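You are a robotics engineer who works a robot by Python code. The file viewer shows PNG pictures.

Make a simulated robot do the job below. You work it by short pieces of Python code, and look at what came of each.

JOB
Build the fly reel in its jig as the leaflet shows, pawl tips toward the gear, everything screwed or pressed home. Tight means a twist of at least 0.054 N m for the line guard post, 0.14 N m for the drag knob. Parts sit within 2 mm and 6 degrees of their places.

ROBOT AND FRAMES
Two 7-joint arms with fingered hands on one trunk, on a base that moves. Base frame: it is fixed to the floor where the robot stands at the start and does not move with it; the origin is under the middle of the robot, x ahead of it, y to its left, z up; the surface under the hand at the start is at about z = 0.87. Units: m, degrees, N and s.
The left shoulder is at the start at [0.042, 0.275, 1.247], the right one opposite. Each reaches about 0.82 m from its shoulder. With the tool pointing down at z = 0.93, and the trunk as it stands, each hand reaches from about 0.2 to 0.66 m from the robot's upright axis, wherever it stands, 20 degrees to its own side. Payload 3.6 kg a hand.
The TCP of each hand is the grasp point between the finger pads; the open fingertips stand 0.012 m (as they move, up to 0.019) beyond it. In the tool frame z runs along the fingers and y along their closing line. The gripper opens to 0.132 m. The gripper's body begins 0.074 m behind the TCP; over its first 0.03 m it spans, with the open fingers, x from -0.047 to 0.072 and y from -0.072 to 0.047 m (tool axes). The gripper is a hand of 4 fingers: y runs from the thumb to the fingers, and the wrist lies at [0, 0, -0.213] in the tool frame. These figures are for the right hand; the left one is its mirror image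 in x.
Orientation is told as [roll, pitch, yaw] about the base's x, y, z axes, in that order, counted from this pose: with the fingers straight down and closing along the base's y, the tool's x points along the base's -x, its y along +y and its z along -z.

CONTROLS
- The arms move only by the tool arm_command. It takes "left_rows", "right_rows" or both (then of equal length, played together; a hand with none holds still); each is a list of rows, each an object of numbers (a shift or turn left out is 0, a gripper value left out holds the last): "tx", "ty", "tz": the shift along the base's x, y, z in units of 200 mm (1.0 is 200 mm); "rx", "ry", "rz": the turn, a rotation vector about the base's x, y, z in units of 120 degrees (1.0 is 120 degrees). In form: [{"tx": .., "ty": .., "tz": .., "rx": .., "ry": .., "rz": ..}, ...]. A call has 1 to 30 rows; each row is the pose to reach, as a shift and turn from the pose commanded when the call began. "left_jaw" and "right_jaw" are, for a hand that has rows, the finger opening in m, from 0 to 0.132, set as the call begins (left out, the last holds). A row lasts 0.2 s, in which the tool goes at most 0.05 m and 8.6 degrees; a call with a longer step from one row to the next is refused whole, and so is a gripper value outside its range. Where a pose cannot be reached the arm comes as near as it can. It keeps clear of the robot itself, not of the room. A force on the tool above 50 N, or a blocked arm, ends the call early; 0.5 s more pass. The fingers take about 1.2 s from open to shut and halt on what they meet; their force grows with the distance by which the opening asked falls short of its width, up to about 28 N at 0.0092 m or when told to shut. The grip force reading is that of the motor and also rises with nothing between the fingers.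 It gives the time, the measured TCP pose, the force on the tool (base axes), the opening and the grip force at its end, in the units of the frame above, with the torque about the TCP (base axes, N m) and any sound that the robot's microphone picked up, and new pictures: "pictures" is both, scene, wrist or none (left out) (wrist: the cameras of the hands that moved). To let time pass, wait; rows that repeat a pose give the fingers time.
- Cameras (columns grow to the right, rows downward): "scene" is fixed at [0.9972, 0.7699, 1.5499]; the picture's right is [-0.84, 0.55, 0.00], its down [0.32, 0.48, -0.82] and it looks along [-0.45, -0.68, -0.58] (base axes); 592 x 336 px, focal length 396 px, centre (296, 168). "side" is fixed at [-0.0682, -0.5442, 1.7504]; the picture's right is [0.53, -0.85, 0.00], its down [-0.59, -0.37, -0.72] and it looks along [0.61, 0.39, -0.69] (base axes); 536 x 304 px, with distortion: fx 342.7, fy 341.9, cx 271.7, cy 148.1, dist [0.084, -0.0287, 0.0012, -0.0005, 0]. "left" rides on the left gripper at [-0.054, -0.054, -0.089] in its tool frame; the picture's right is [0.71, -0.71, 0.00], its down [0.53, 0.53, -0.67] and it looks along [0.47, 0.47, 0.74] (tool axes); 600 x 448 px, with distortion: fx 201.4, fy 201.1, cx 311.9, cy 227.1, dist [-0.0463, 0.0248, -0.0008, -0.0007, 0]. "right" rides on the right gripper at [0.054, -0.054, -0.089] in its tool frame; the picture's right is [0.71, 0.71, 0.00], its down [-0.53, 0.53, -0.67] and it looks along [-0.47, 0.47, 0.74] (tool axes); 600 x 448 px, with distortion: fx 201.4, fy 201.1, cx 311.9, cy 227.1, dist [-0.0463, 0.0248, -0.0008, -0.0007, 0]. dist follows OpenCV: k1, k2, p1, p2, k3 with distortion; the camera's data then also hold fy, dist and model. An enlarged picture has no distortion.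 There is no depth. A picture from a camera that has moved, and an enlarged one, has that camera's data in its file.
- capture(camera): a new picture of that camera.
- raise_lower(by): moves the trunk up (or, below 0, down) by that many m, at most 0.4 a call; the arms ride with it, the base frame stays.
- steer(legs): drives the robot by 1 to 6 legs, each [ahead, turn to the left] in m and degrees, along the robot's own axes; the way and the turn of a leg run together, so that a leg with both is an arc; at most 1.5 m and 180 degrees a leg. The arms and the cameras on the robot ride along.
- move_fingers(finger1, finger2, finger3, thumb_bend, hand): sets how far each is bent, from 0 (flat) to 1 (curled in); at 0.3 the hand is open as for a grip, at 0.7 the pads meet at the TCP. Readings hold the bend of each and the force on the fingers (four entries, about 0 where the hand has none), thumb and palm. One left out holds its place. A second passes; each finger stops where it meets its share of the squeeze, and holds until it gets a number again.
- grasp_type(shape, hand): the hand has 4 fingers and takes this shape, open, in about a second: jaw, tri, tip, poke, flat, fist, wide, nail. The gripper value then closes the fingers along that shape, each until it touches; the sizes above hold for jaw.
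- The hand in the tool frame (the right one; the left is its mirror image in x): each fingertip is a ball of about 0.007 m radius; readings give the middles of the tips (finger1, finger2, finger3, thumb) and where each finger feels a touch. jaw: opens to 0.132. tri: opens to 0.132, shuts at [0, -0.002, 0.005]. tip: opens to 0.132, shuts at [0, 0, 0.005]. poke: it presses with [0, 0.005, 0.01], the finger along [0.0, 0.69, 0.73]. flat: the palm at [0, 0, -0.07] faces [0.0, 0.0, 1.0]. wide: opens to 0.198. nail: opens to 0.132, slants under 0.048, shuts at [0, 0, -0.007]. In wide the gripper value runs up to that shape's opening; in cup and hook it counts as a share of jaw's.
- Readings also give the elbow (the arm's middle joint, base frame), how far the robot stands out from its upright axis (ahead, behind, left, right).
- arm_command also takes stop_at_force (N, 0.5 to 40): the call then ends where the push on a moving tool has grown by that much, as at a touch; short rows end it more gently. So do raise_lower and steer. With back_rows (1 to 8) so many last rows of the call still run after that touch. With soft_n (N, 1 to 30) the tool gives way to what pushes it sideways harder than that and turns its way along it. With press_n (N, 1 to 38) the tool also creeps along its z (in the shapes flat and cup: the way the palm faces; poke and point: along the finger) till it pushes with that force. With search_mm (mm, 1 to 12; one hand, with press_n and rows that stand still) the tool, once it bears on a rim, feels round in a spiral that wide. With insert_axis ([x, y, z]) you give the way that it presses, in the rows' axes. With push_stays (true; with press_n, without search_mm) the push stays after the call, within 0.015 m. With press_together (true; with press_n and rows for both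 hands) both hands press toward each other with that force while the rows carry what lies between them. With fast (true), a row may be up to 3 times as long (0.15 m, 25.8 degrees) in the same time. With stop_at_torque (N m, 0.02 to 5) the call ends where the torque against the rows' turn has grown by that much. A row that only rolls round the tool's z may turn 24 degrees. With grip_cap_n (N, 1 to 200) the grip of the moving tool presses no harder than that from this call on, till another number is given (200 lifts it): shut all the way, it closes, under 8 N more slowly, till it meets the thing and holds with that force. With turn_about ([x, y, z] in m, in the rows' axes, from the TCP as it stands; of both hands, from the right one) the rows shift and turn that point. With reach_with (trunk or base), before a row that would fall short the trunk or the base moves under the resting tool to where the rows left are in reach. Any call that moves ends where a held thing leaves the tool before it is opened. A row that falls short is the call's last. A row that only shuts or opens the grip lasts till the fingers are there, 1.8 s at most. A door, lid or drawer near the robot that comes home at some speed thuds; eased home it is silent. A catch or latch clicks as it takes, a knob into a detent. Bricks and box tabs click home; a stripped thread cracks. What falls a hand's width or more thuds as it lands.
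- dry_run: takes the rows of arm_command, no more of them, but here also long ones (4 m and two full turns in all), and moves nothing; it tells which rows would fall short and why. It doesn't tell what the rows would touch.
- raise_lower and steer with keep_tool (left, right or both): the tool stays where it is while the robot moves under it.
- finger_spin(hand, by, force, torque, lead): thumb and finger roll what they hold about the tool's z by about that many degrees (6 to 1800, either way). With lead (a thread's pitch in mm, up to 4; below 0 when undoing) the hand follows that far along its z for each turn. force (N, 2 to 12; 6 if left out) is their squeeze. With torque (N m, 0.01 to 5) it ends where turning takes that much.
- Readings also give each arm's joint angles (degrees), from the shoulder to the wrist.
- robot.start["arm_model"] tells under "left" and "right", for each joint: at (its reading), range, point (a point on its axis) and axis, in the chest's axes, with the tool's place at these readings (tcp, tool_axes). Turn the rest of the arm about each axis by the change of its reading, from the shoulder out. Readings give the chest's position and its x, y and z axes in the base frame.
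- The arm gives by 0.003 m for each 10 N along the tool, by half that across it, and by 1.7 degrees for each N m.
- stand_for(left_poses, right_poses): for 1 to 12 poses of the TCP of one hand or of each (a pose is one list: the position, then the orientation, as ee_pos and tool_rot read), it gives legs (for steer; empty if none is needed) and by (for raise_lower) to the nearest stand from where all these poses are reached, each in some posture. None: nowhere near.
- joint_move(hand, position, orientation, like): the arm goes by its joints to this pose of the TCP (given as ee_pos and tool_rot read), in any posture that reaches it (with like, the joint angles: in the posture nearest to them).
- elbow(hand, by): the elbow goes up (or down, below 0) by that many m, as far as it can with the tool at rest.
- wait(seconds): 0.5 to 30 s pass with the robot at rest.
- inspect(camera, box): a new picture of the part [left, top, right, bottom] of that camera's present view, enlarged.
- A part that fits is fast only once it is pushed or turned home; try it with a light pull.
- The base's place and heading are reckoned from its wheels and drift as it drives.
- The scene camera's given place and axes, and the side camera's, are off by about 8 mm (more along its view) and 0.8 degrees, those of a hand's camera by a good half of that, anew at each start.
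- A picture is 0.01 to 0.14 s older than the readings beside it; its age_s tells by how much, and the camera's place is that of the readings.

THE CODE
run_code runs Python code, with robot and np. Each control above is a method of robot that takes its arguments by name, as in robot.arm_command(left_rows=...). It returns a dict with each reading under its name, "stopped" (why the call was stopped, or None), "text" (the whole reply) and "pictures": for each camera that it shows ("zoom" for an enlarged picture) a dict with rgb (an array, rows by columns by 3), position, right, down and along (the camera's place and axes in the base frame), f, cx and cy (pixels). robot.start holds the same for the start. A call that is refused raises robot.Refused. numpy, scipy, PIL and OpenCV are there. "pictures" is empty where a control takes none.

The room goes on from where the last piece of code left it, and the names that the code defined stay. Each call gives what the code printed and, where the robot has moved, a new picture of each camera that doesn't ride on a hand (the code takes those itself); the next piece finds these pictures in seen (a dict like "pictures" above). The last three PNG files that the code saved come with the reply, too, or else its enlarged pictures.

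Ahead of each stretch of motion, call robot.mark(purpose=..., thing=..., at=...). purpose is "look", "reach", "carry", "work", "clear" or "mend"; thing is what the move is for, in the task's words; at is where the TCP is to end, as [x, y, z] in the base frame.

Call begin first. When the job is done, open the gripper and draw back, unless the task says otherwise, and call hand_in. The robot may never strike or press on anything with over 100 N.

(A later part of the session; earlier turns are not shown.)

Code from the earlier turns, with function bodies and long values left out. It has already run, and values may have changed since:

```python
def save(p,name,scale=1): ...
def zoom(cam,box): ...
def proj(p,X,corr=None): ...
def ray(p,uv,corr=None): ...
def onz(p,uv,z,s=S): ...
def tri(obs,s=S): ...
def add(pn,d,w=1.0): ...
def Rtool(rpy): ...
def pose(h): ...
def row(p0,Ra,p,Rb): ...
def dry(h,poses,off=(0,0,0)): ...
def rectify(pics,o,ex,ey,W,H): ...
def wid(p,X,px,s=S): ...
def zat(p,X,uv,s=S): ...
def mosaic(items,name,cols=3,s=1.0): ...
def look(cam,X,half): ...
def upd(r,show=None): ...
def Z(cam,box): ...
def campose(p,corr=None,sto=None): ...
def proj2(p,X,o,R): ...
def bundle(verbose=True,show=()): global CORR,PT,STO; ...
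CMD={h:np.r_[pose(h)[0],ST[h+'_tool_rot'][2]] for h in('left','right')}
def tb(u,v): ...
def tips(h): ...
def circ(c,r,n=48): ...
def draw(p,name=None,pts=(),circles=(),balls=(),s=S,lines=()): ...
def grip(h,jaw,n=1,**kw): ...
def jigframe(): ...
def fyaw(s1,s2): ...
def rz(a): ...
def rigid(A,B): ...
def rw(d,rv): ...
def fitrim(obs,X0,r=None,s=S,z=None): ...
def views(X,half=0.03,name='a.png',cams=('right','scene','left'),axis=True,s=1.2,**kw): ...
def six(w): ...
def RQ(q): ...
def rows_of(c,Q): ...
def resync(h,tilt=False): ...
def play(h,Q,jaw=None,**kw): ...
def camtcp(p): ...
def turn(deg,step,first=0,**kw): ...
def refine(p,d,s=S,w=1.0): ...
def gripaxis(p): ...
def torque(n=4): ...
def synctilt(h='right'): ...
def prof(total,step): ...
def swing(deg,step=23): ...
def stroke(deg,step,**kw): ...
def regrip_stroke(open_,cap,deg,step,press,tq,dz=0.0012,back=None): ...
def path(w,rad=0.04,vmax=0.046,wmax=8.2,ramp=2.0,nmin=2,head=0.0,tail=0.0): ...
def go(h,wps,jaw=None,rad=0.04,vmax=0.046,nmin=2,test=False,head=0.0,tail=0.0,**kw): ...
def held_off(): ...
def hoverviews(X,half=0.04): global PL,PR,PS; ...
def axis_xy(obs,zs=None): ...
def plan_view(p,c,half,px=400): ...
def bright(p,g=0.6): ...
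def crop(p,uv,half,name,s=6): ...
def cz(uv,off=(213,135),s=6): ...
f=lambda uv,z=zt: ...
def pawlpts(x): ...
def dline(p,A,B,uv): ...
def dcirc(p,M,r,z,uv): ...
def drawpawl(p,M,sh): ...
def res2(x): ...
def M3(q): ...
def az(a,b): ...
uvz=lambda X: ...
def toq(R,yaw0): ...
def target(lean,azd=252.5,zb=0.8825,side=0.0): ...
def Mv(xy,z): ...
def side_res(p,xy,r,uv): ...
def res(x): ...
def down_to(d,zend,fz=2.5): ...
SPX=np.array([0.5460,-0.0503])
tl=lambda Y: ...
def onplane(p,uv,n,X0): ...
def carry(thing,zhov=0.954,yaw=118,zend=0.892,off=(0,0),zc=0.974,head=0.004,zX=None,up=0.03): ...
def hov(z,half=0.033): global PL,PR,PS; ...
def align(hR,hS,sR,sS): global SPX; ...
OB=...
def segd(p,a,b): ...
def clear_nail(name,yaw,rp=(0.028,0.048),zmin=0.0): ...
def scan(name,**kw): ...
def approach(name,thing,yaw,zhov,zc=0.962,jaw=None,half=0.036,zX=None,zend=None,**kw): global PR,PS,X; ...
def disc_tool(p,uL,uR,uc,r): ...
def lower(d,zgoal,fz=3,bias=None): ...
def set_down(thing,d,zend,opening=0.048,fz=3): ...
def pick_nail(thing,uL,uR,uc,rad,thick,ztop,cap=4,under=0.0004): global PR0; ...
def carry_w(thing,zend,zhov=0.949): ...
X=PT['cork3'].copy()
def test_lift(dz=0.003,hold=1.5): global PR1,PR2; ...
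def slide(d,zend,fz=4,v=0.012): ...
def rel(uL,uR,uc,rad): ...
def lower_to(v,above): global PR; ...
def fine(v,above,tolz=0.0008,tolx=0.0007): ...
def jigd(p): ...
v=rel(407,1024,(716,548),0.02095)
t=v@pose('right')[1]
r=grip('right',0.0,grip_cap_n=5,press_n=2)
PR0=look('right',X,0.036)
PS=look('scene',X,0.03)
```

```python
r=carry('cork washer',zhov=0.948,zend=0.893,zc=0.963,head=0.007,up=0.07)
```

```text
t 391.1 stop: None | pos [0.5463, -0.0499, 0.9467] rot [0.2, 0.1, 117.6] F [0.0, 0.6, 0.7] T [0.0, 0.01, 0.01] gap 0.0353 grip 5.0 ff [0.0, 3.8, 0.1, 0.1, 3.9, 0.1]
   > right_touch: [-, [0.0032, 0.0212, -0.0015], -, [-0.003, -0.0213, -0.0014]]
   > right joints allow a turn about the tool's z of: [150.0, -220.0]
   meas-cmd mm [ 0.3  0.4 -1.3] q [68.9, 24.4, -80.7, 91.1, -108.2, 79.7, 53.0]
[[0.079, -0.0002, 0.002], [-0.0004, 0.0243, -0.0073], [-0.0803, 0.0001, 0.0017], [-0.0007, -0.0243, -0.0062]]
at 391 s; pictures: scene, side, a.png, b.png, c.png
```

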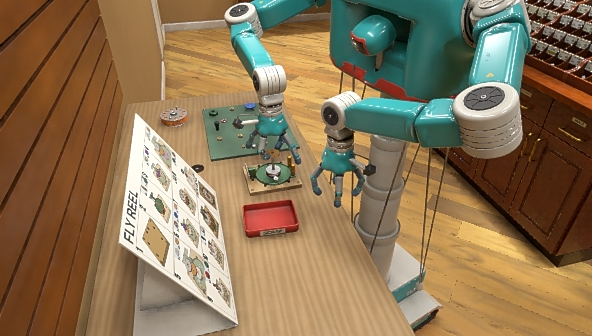

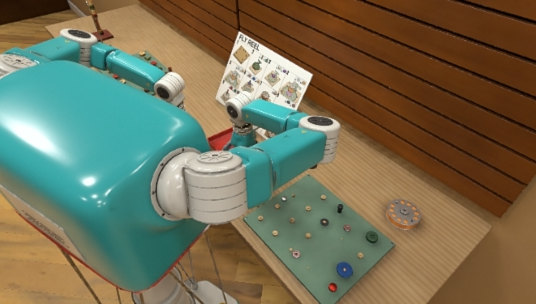

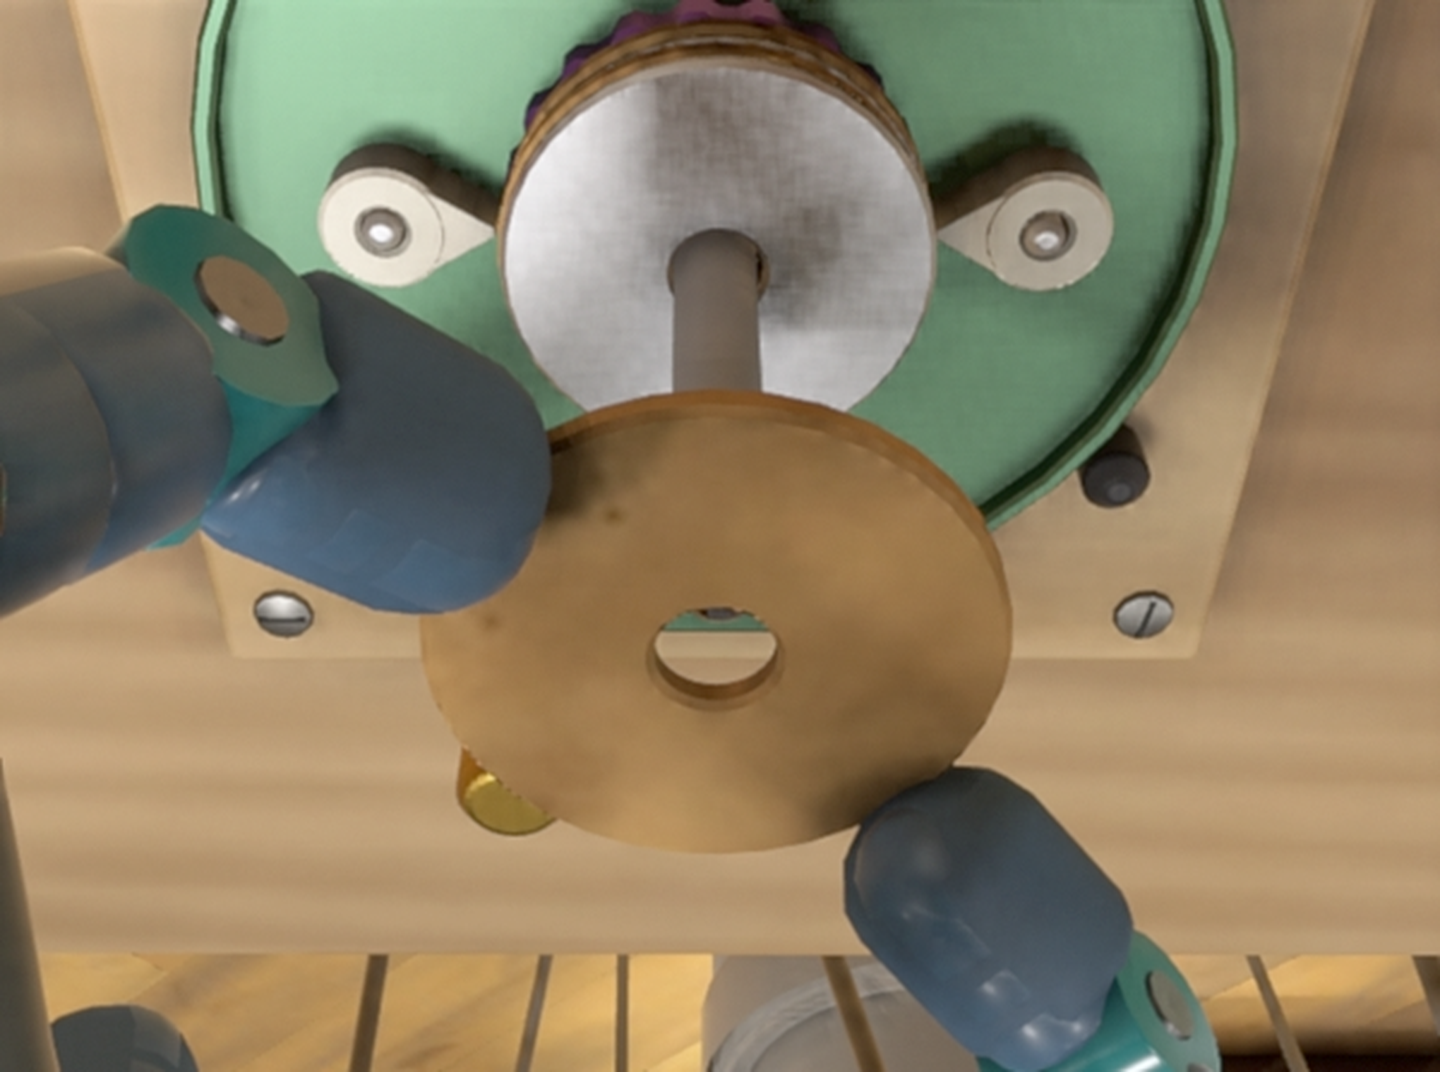

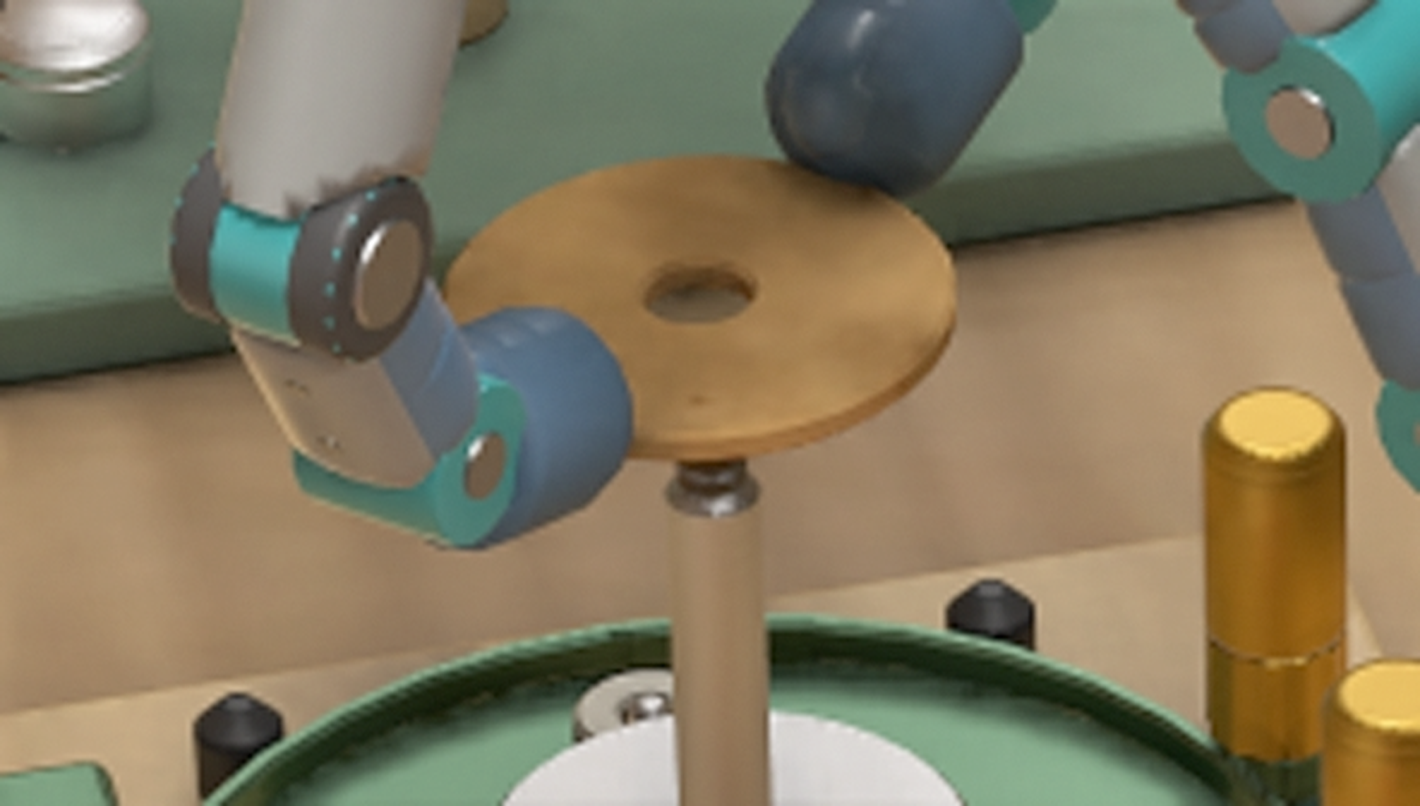

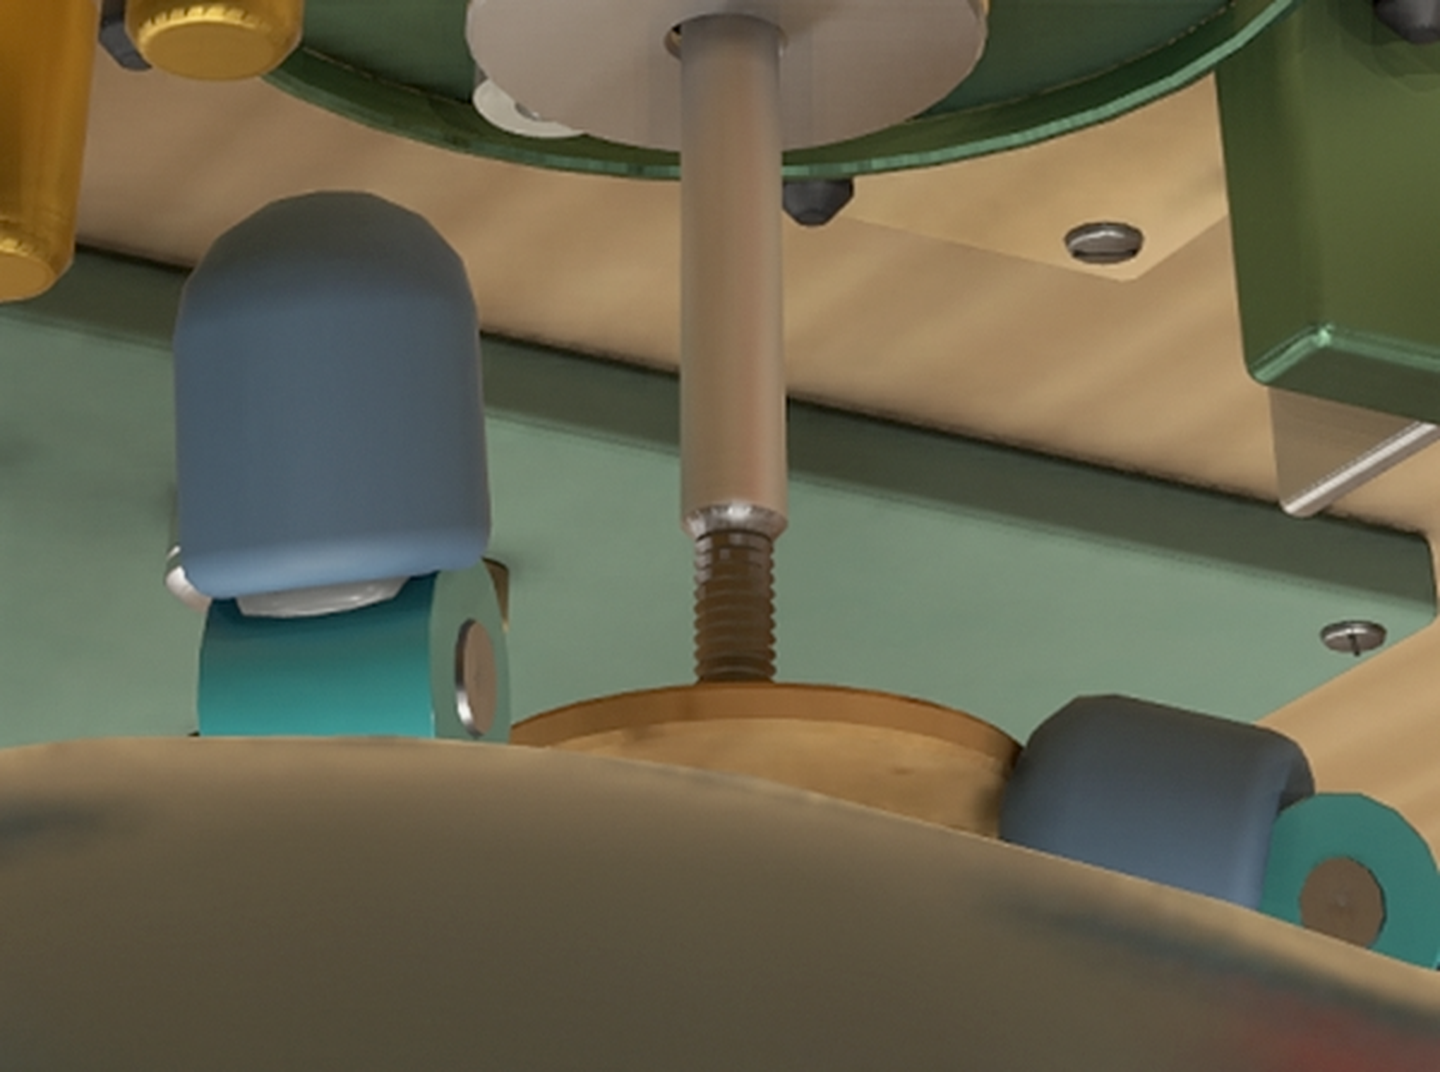

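```python
d=align((715,657),(700,292),(717,388),(713,500))
ok=set_down('cork washer',d,0.8935)
del OB['corkF']
for k in ('blue','bear1','bear2','black'): scan(k,rp=(0.028,0.048) if k=='blue' else (0.017,0.038))
ys=np.arange(96,140,2); yb=ys[np.argmax([clear_nail('blue',y)[0] for y in ys])]; print(yb,clear_nail('blue',yb))
if ok:
    r=approach('blue','blue plate',float(yb),0.887,zend=0.874)
    save(bright(look('left',np.r_[SPX,0.888],0.035),0.8),'c.png',1.4)
```

```text
hole [ 0.5466 -0.0501] z 0.9475 0.9482 spindle [ 0.546  -0.0504] d mm [-0.62 -0.3 ] tcp [ 0.5468 -0.0504  0.9465]
t 394.5 stop: stopped in row 13 (right hand): the force on the tool changed by as much as was asked; the commanded pose now lies on the row's line, as far along as the tool got | pos [0.5446, -0.0511, 0.8942] rot [0.1, 0.0, 117.6] F [1.2, 0.4, 0.1] T [-0.02, -0.02, -0.02] gap 0.0358 grip 4.3 ff [0.0, 3.8, 0.1, 0.1, 5.5, 0.0]
   > right_touch: [-, [0.0023, 0.0197, -0.0008], -, [-0.0003, -0.02, -0.0007]]
   > right joints allow a turn about the tool's z of: [150.0, -220.0]
   > stopped in row 13 (right hand): the force on the tool changed by as much as was asked; the commanded pose now lies on the row's line, as far along as the tool got
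   meas-cmd mm [0. 0. 0.] q [64.7, 21.6, -83.9, 85.4, -112.2, 74.9, 51.0]
t 395.8 stop: None | pos [0.5441, -0.0511, 0.8941] rot [0.2, 0.1, 117.6] F [0.1, 0.8, 0.9] T [0.02, 0.0, 0.03] gap 0.0486 grip 0.0 ff [0.0, 0.1, 0.0, 0.0, 0.0, 0.0]
   > left_mean force: [-0.02, -0.39, -0.19]
   > right_mean force: [0.41, 0.45, 0.31]
   > right joints allow a turn about the tool's z of: [150.0, -220.0]
   tips mm [[93.8, -0.8, -7.5], [-0.1, 29.5, -7.0], [-95.4, 0.0, -8.3], [-0.1, -30.7, -5.7]]
blue 30:-7 36:3 42:13 48:15 54:10 60:5 66:-0 72:-4 78:-8 84:-9 90:-7 96:-4 102:1 108:4 114:-6 120:-7 126:3 132:13 138:14 144:7 150:0 156:-6 162:-11 168:-7 174:-3 180:-1 186:2 192:8 198:4 204:-6
bear1 30:-1 36:-4 42:1 48:6 54:8 60:4 66:-5 72:-14 78:-10 84:-1 90:8 96:6 102:5 108:3 114:1 120:-0 126:-2 132:-4 138:-6 144:-8 150:-10 156:-11 162:-13 168:-11 174:-10 180:-11 186:-6 192:-4 198:-2 204:-0
bear2 30:-1 36:-7 42:-14 48:-14 54:-8 60:-2 66:5 72:2 78:-1 84:-9 90:-17 96:-24 102:-19 108:-15 114:-12 120:-6 126:-3 132:-6 138:-6 144:-3 150:1 156:6 162:11 168:13 174:11 180:10 186:9 192:9 198:8 204:5
black 30:-13 36:-3 42:7 48:13 54:7 60:-0 66:-7 72:-10 78:-7 84:-1 90:5 96:-2 102:-8 108:-12 114:-11 120:-12 126:-2 132:7 138:11 144:4 150:-3 156:-10 162:-17 168:-10 174:-3 180:4 186:11 192:10 198:-0 204:-10
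136 (np.float64(16.573413428923594), 'pg8')
t 399.6 stop: None | pos [0.4043, -0.473, 0.886] rot [0.4, 0.3, 136.2] F [0.0, 0.0, 0.4] T [0.0, -0.01, 0.0] gap 0.0485 grip 0.1 ff [0.0, 0.1, 0.0, 0.0, 0.0, 0.0]
   > right joints allow a turn about the tool's z of: [170.0, -190.0]
   meas-cmd mm [ 1.6  0.3 -1. ] q [40.9, 90.4, -89.7, 116.2, -114.2, 43.7, -0.5]
[[0.0961, 0.0001, -0.0094], [-0.0001, 0.0295, -0.007], [-0.0954, 0.0, -0.0083], [-0.0001, -0.0307, -0.0057]]
at 400 s; pictures: scene, side, a.png, b.png, c.png
```

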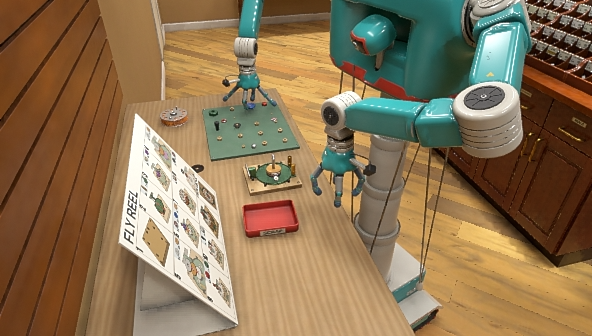

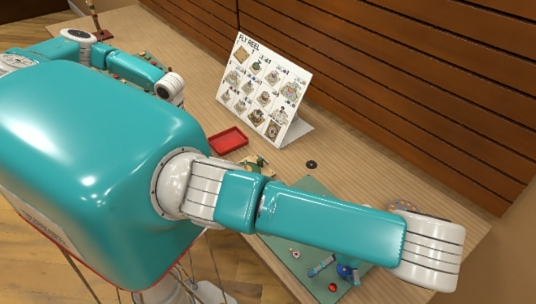

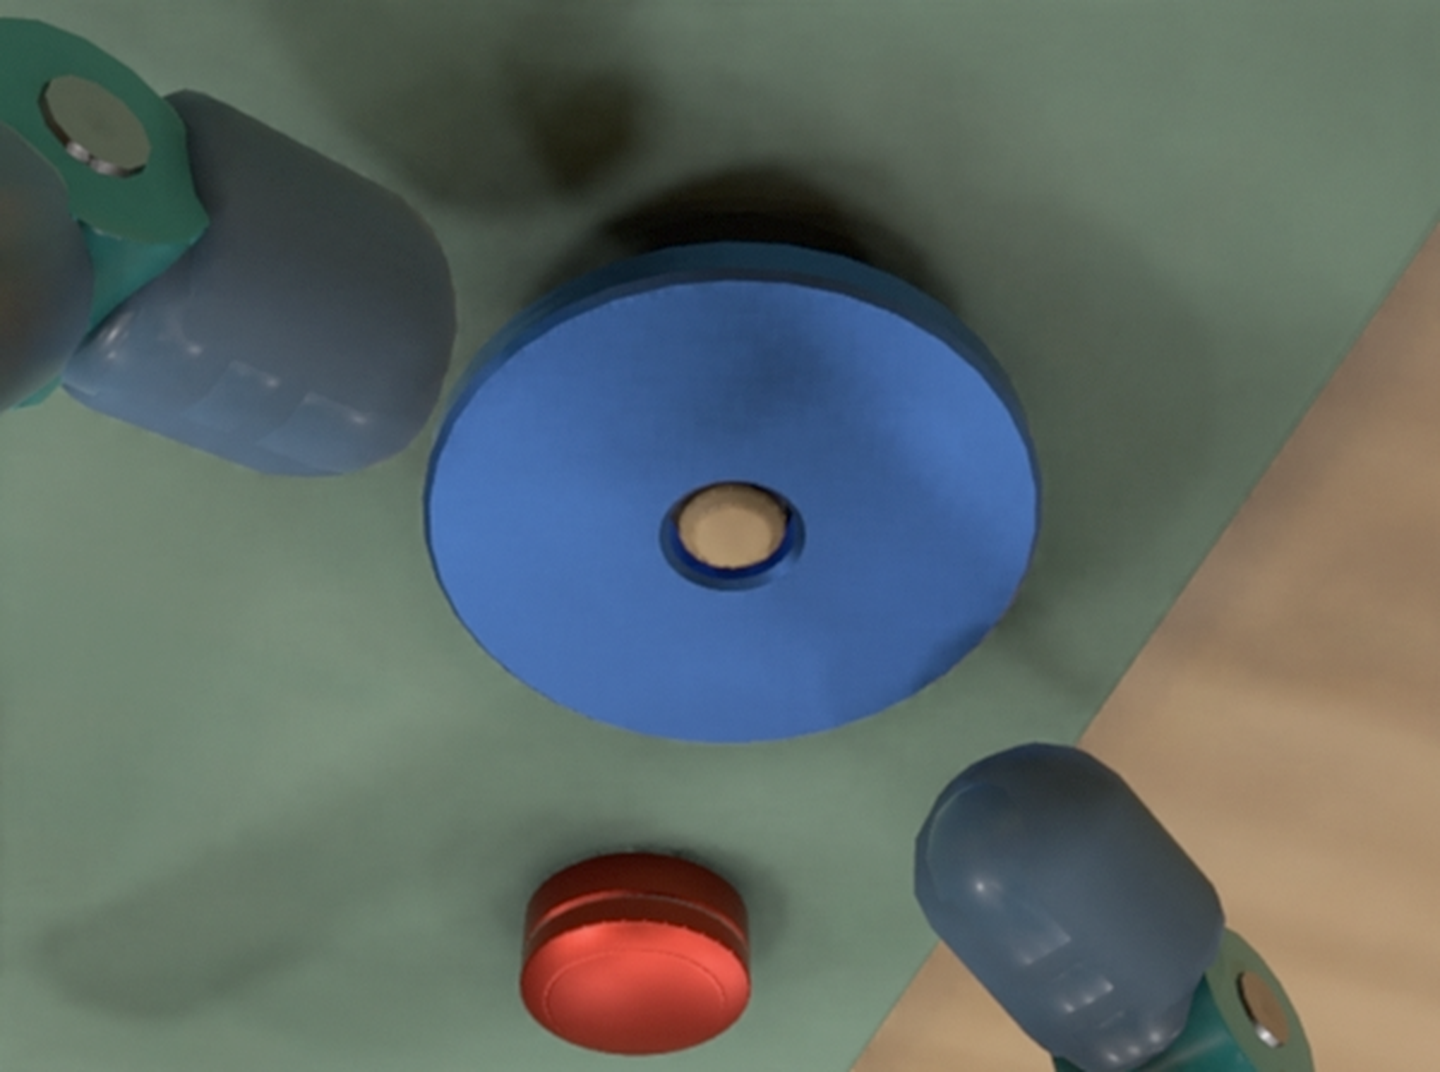

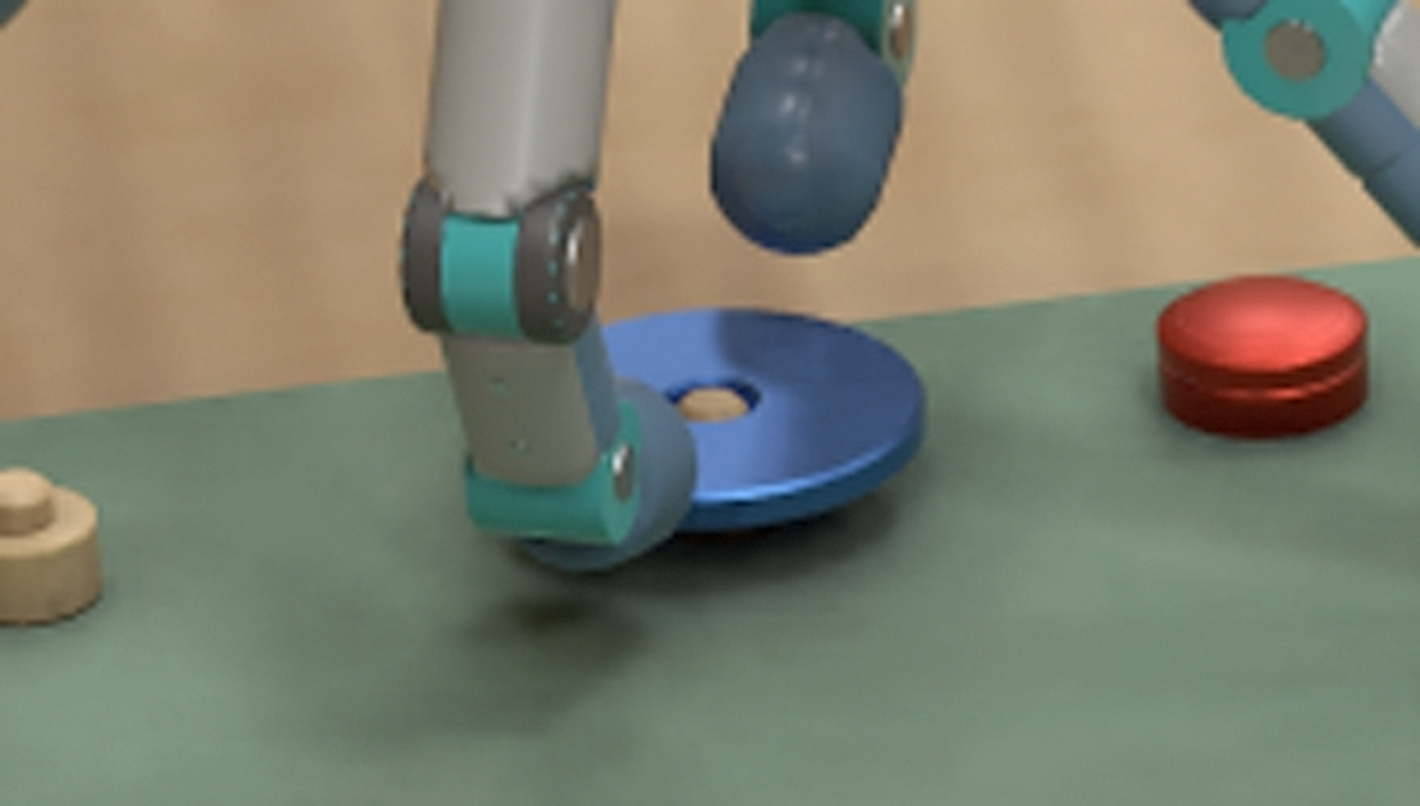

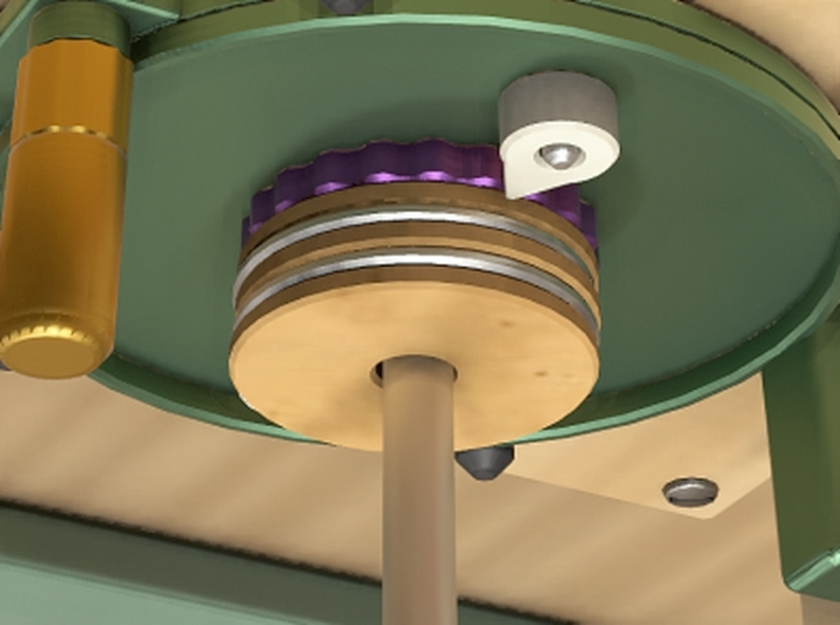

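```python
v=rel(422,1042,(732,535),0.02095)
r=lower_to(v,0.0078)
```

```text
top centre in tool mm [-0.02  1.07  4.28] base [-0.75 -0.8  -4.27] disc [ 0.403  -0.4742  0.8816]
t 401.0 stop: None | pos [0.4028, -0.4733, 0.873] rot [0.5, 0.4, 136.2] F [0.4, 0.8, -0.2] T [-0.04, -0.02, 0.03] gap 0.0485 grip 0.0 ff [0.0, 0.1, 0.0, 0.0, 0.1, 0.0]
   > right joints allow a turn about the tool's z of: [180.0, -190.0]
   meas-cmd mm [ 0.9  0.8 -1.9] q [40.9, 88.5, -91.6, 114.1, -115.7, 42.0, 0.4]
at 401 s; pictures: scene, side, a.png
```

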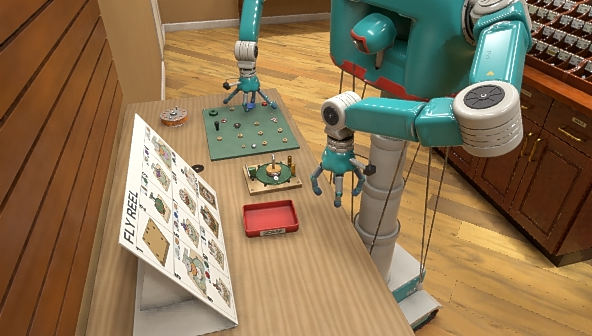

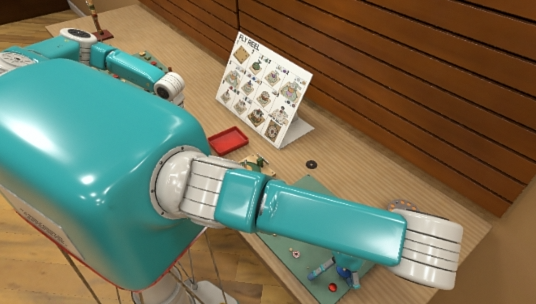

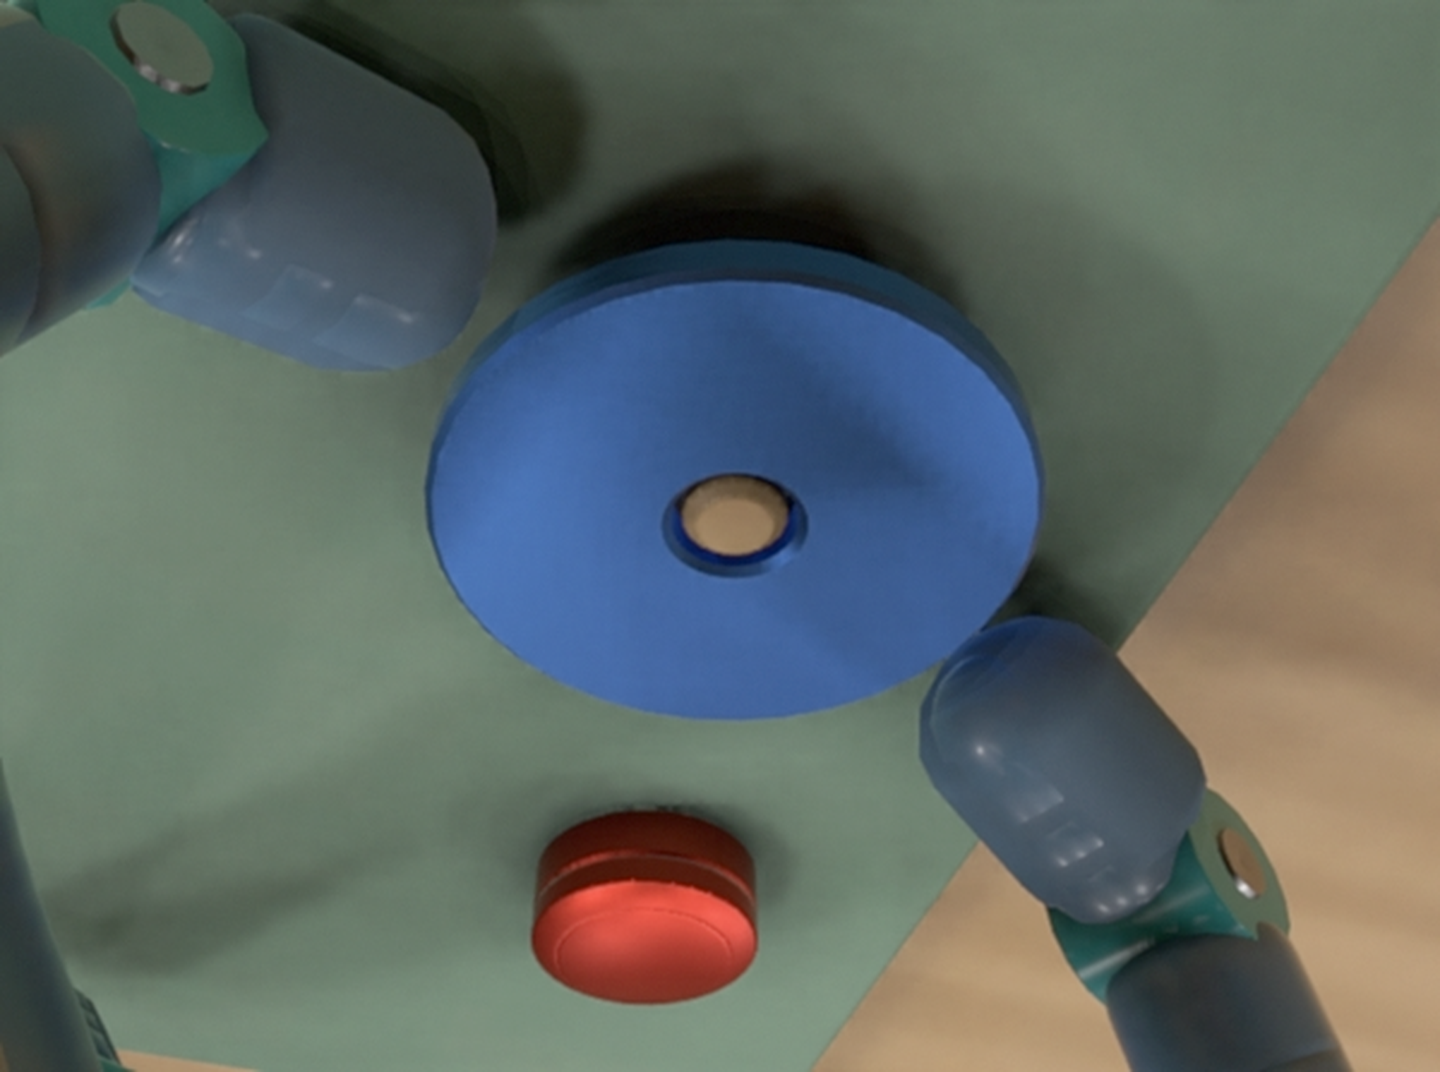

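```python
v=rel(425,1045,(735,525),0.02095)
print(fine(v,0.0078,tolz=0.0009,tolx=0.0005))
r=grip('right',0.0,grip_cap_n=5)
PR0=look('right',X,0.036)
robot.mark(purpose='carry',thing='blue plate',at=[SPX[0],SPX[1],0.892])
c=CMD['right'].copy()
r=play('right',np.array([c+[0,0,dz,0,0,0] for dz in (0.002,0.006,0.011,0.014)])); print(r['right_fingertips'])
Xh=pose('right')[0]+[0,0,0.006]
PR=look('right',Xh,0.036); PS=look('scene',Xh,0.03)
mosaic([draw(bright(p,0.8),s=1.4) for p in (PR0,PR,PS)],'b.png',2)
```

```text
top centre in tool mm [-0.15 -0.46 -7.28] base [0.21 0.52 7.27] disc [ 0.4034 -0.4744  0.8812]
False
t 402.3 stop: None | pos [0.4021, -0.4734, 0.8742] rot [0.4, 0.4, 136.2] F [0.2, -0.3, 0.2] T [0.03, -0.01, 0.0] gap 0.0383 grip 4.7 ff [0.1, 4.1, 0.1, 0.0, 4.0, 0.0]
   > left_mean force: [0.22, 0.11, 0.21]
   > right_mean force: [-0.09, 0.04, 0.03]
   > right_touch: [-, [-0.0014, 0.0196, -0.0067], -, [0.0004, -0.021, -0.0067]]
   > right joints allow a turn about the tool's z of: [180.0, -180.0]
   tips mm [[88.7, -0.6, -4.4], [0.1, 24.7, -7.2], [-88.5, -0.4, -2.7], [0.2, -25.8, -7.4]]
t 403.5 stop: None | pos [0.402, -0.4729, 0.8889] rot [0.4, 0.4, 136.2] F [0.4, -0.1, 0.1] T [0.04, -0.01, 0.02] gap 0.0378 grip 4.6 ff [0.0, 4.2, 0.0, 0.1, 4.3, 0.0]
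   > right_touch: [-, [-0.001, 0.0202, -0.0067], -, [0.0021, -0.0208, -0.0071]]
   > right joints allow a turn about the tool's z of: [180.0, -190.0]
   meas-cmd mm [ 0.1  1.2 -0. ] q [41.7, 90.5, -91.0, 116.2, -114.4, 43.1, -0.3]
[[0.0791, -0.0002, 0.002], [0.0001, 0.0247, -0.0072], [-0.0784, 0.0006, 0.0015], [-0.0001, -0.0252, -0.0072]]
at 404 s; pictures: scene, side, b.png
```

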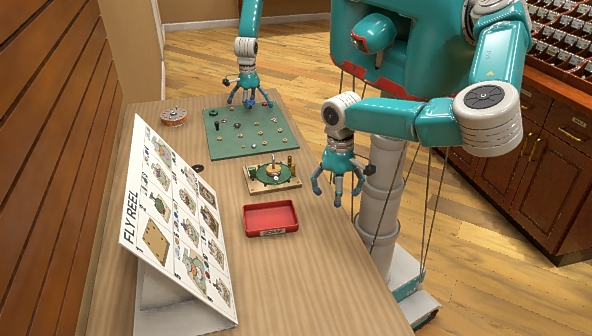

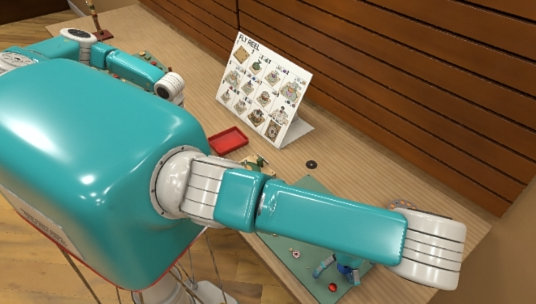

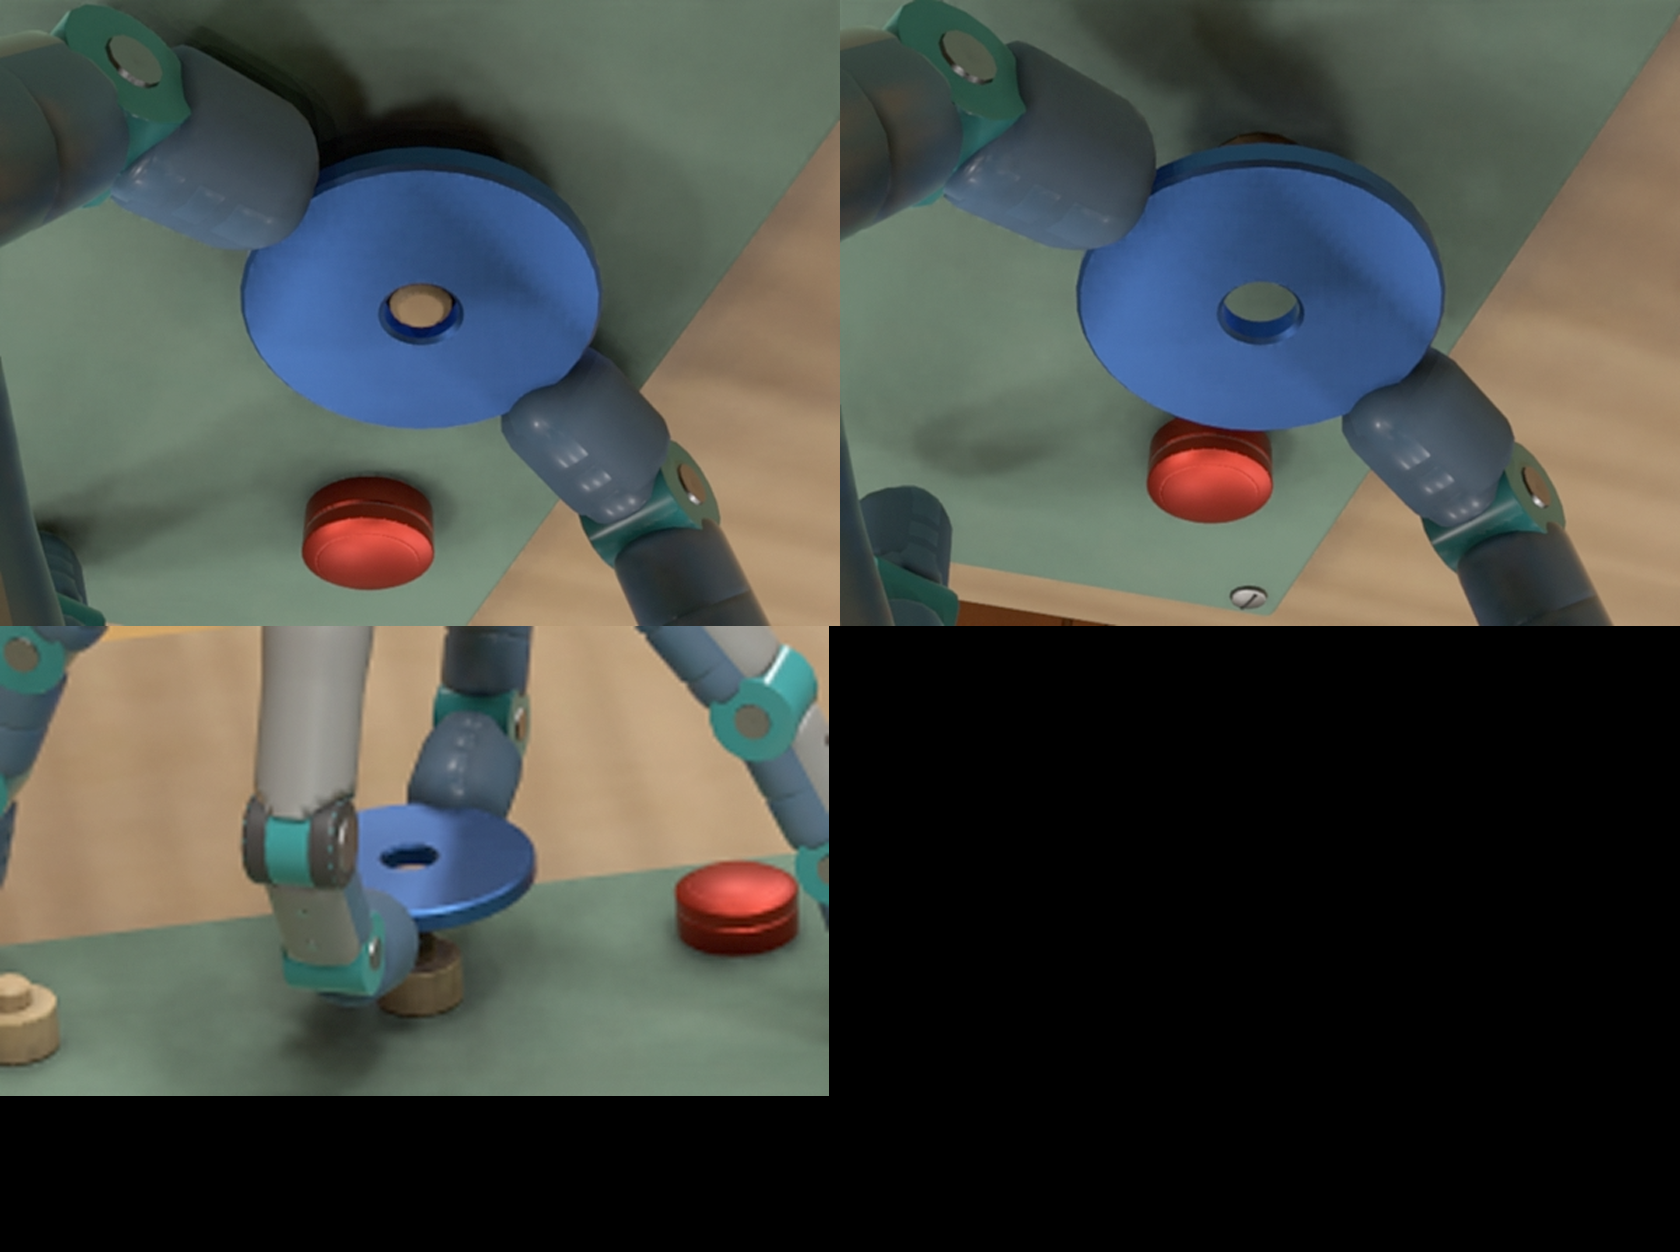

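```python
r=carry('blue plate',zhov=0.943,zend=0.891,zc=0.963,head=0.012,up=0.03)
```

```text
t 407.3 stop: None | pos [0.5474, -0.0503, 0.942] rot [0.3, 0.3, 118.4] F [0.0, 0.0, 0.3] T [0.01, 0.03, 0.02] gap 0.0378 grip 4.9 ff [0.0, 4.0, 0.0, 0.0, 4.0, 0.1]
   > right_touch: [-, [0.0, 0.0202, -0.0068], -, [0.0006, -0.0211, -0.0073]]
   > right joints allow a turn about the tool's z of: [150.0, -220.0]
   meas-cmd mm [ 1.4  0.  -1. ] q [67.8, 23.7, -80.7, 90.0, -109.5, 79.6, 51.8]
[[0.0791, -0.0002, 0.002], [0.0001, 0.0247, -0.0072], [-0.0784, 0.0006, 0.0015], [-0.0001, -0.0252, -0.0072]]
at 407 s; pictures: scene, side, a.png, b.png, c.png
```

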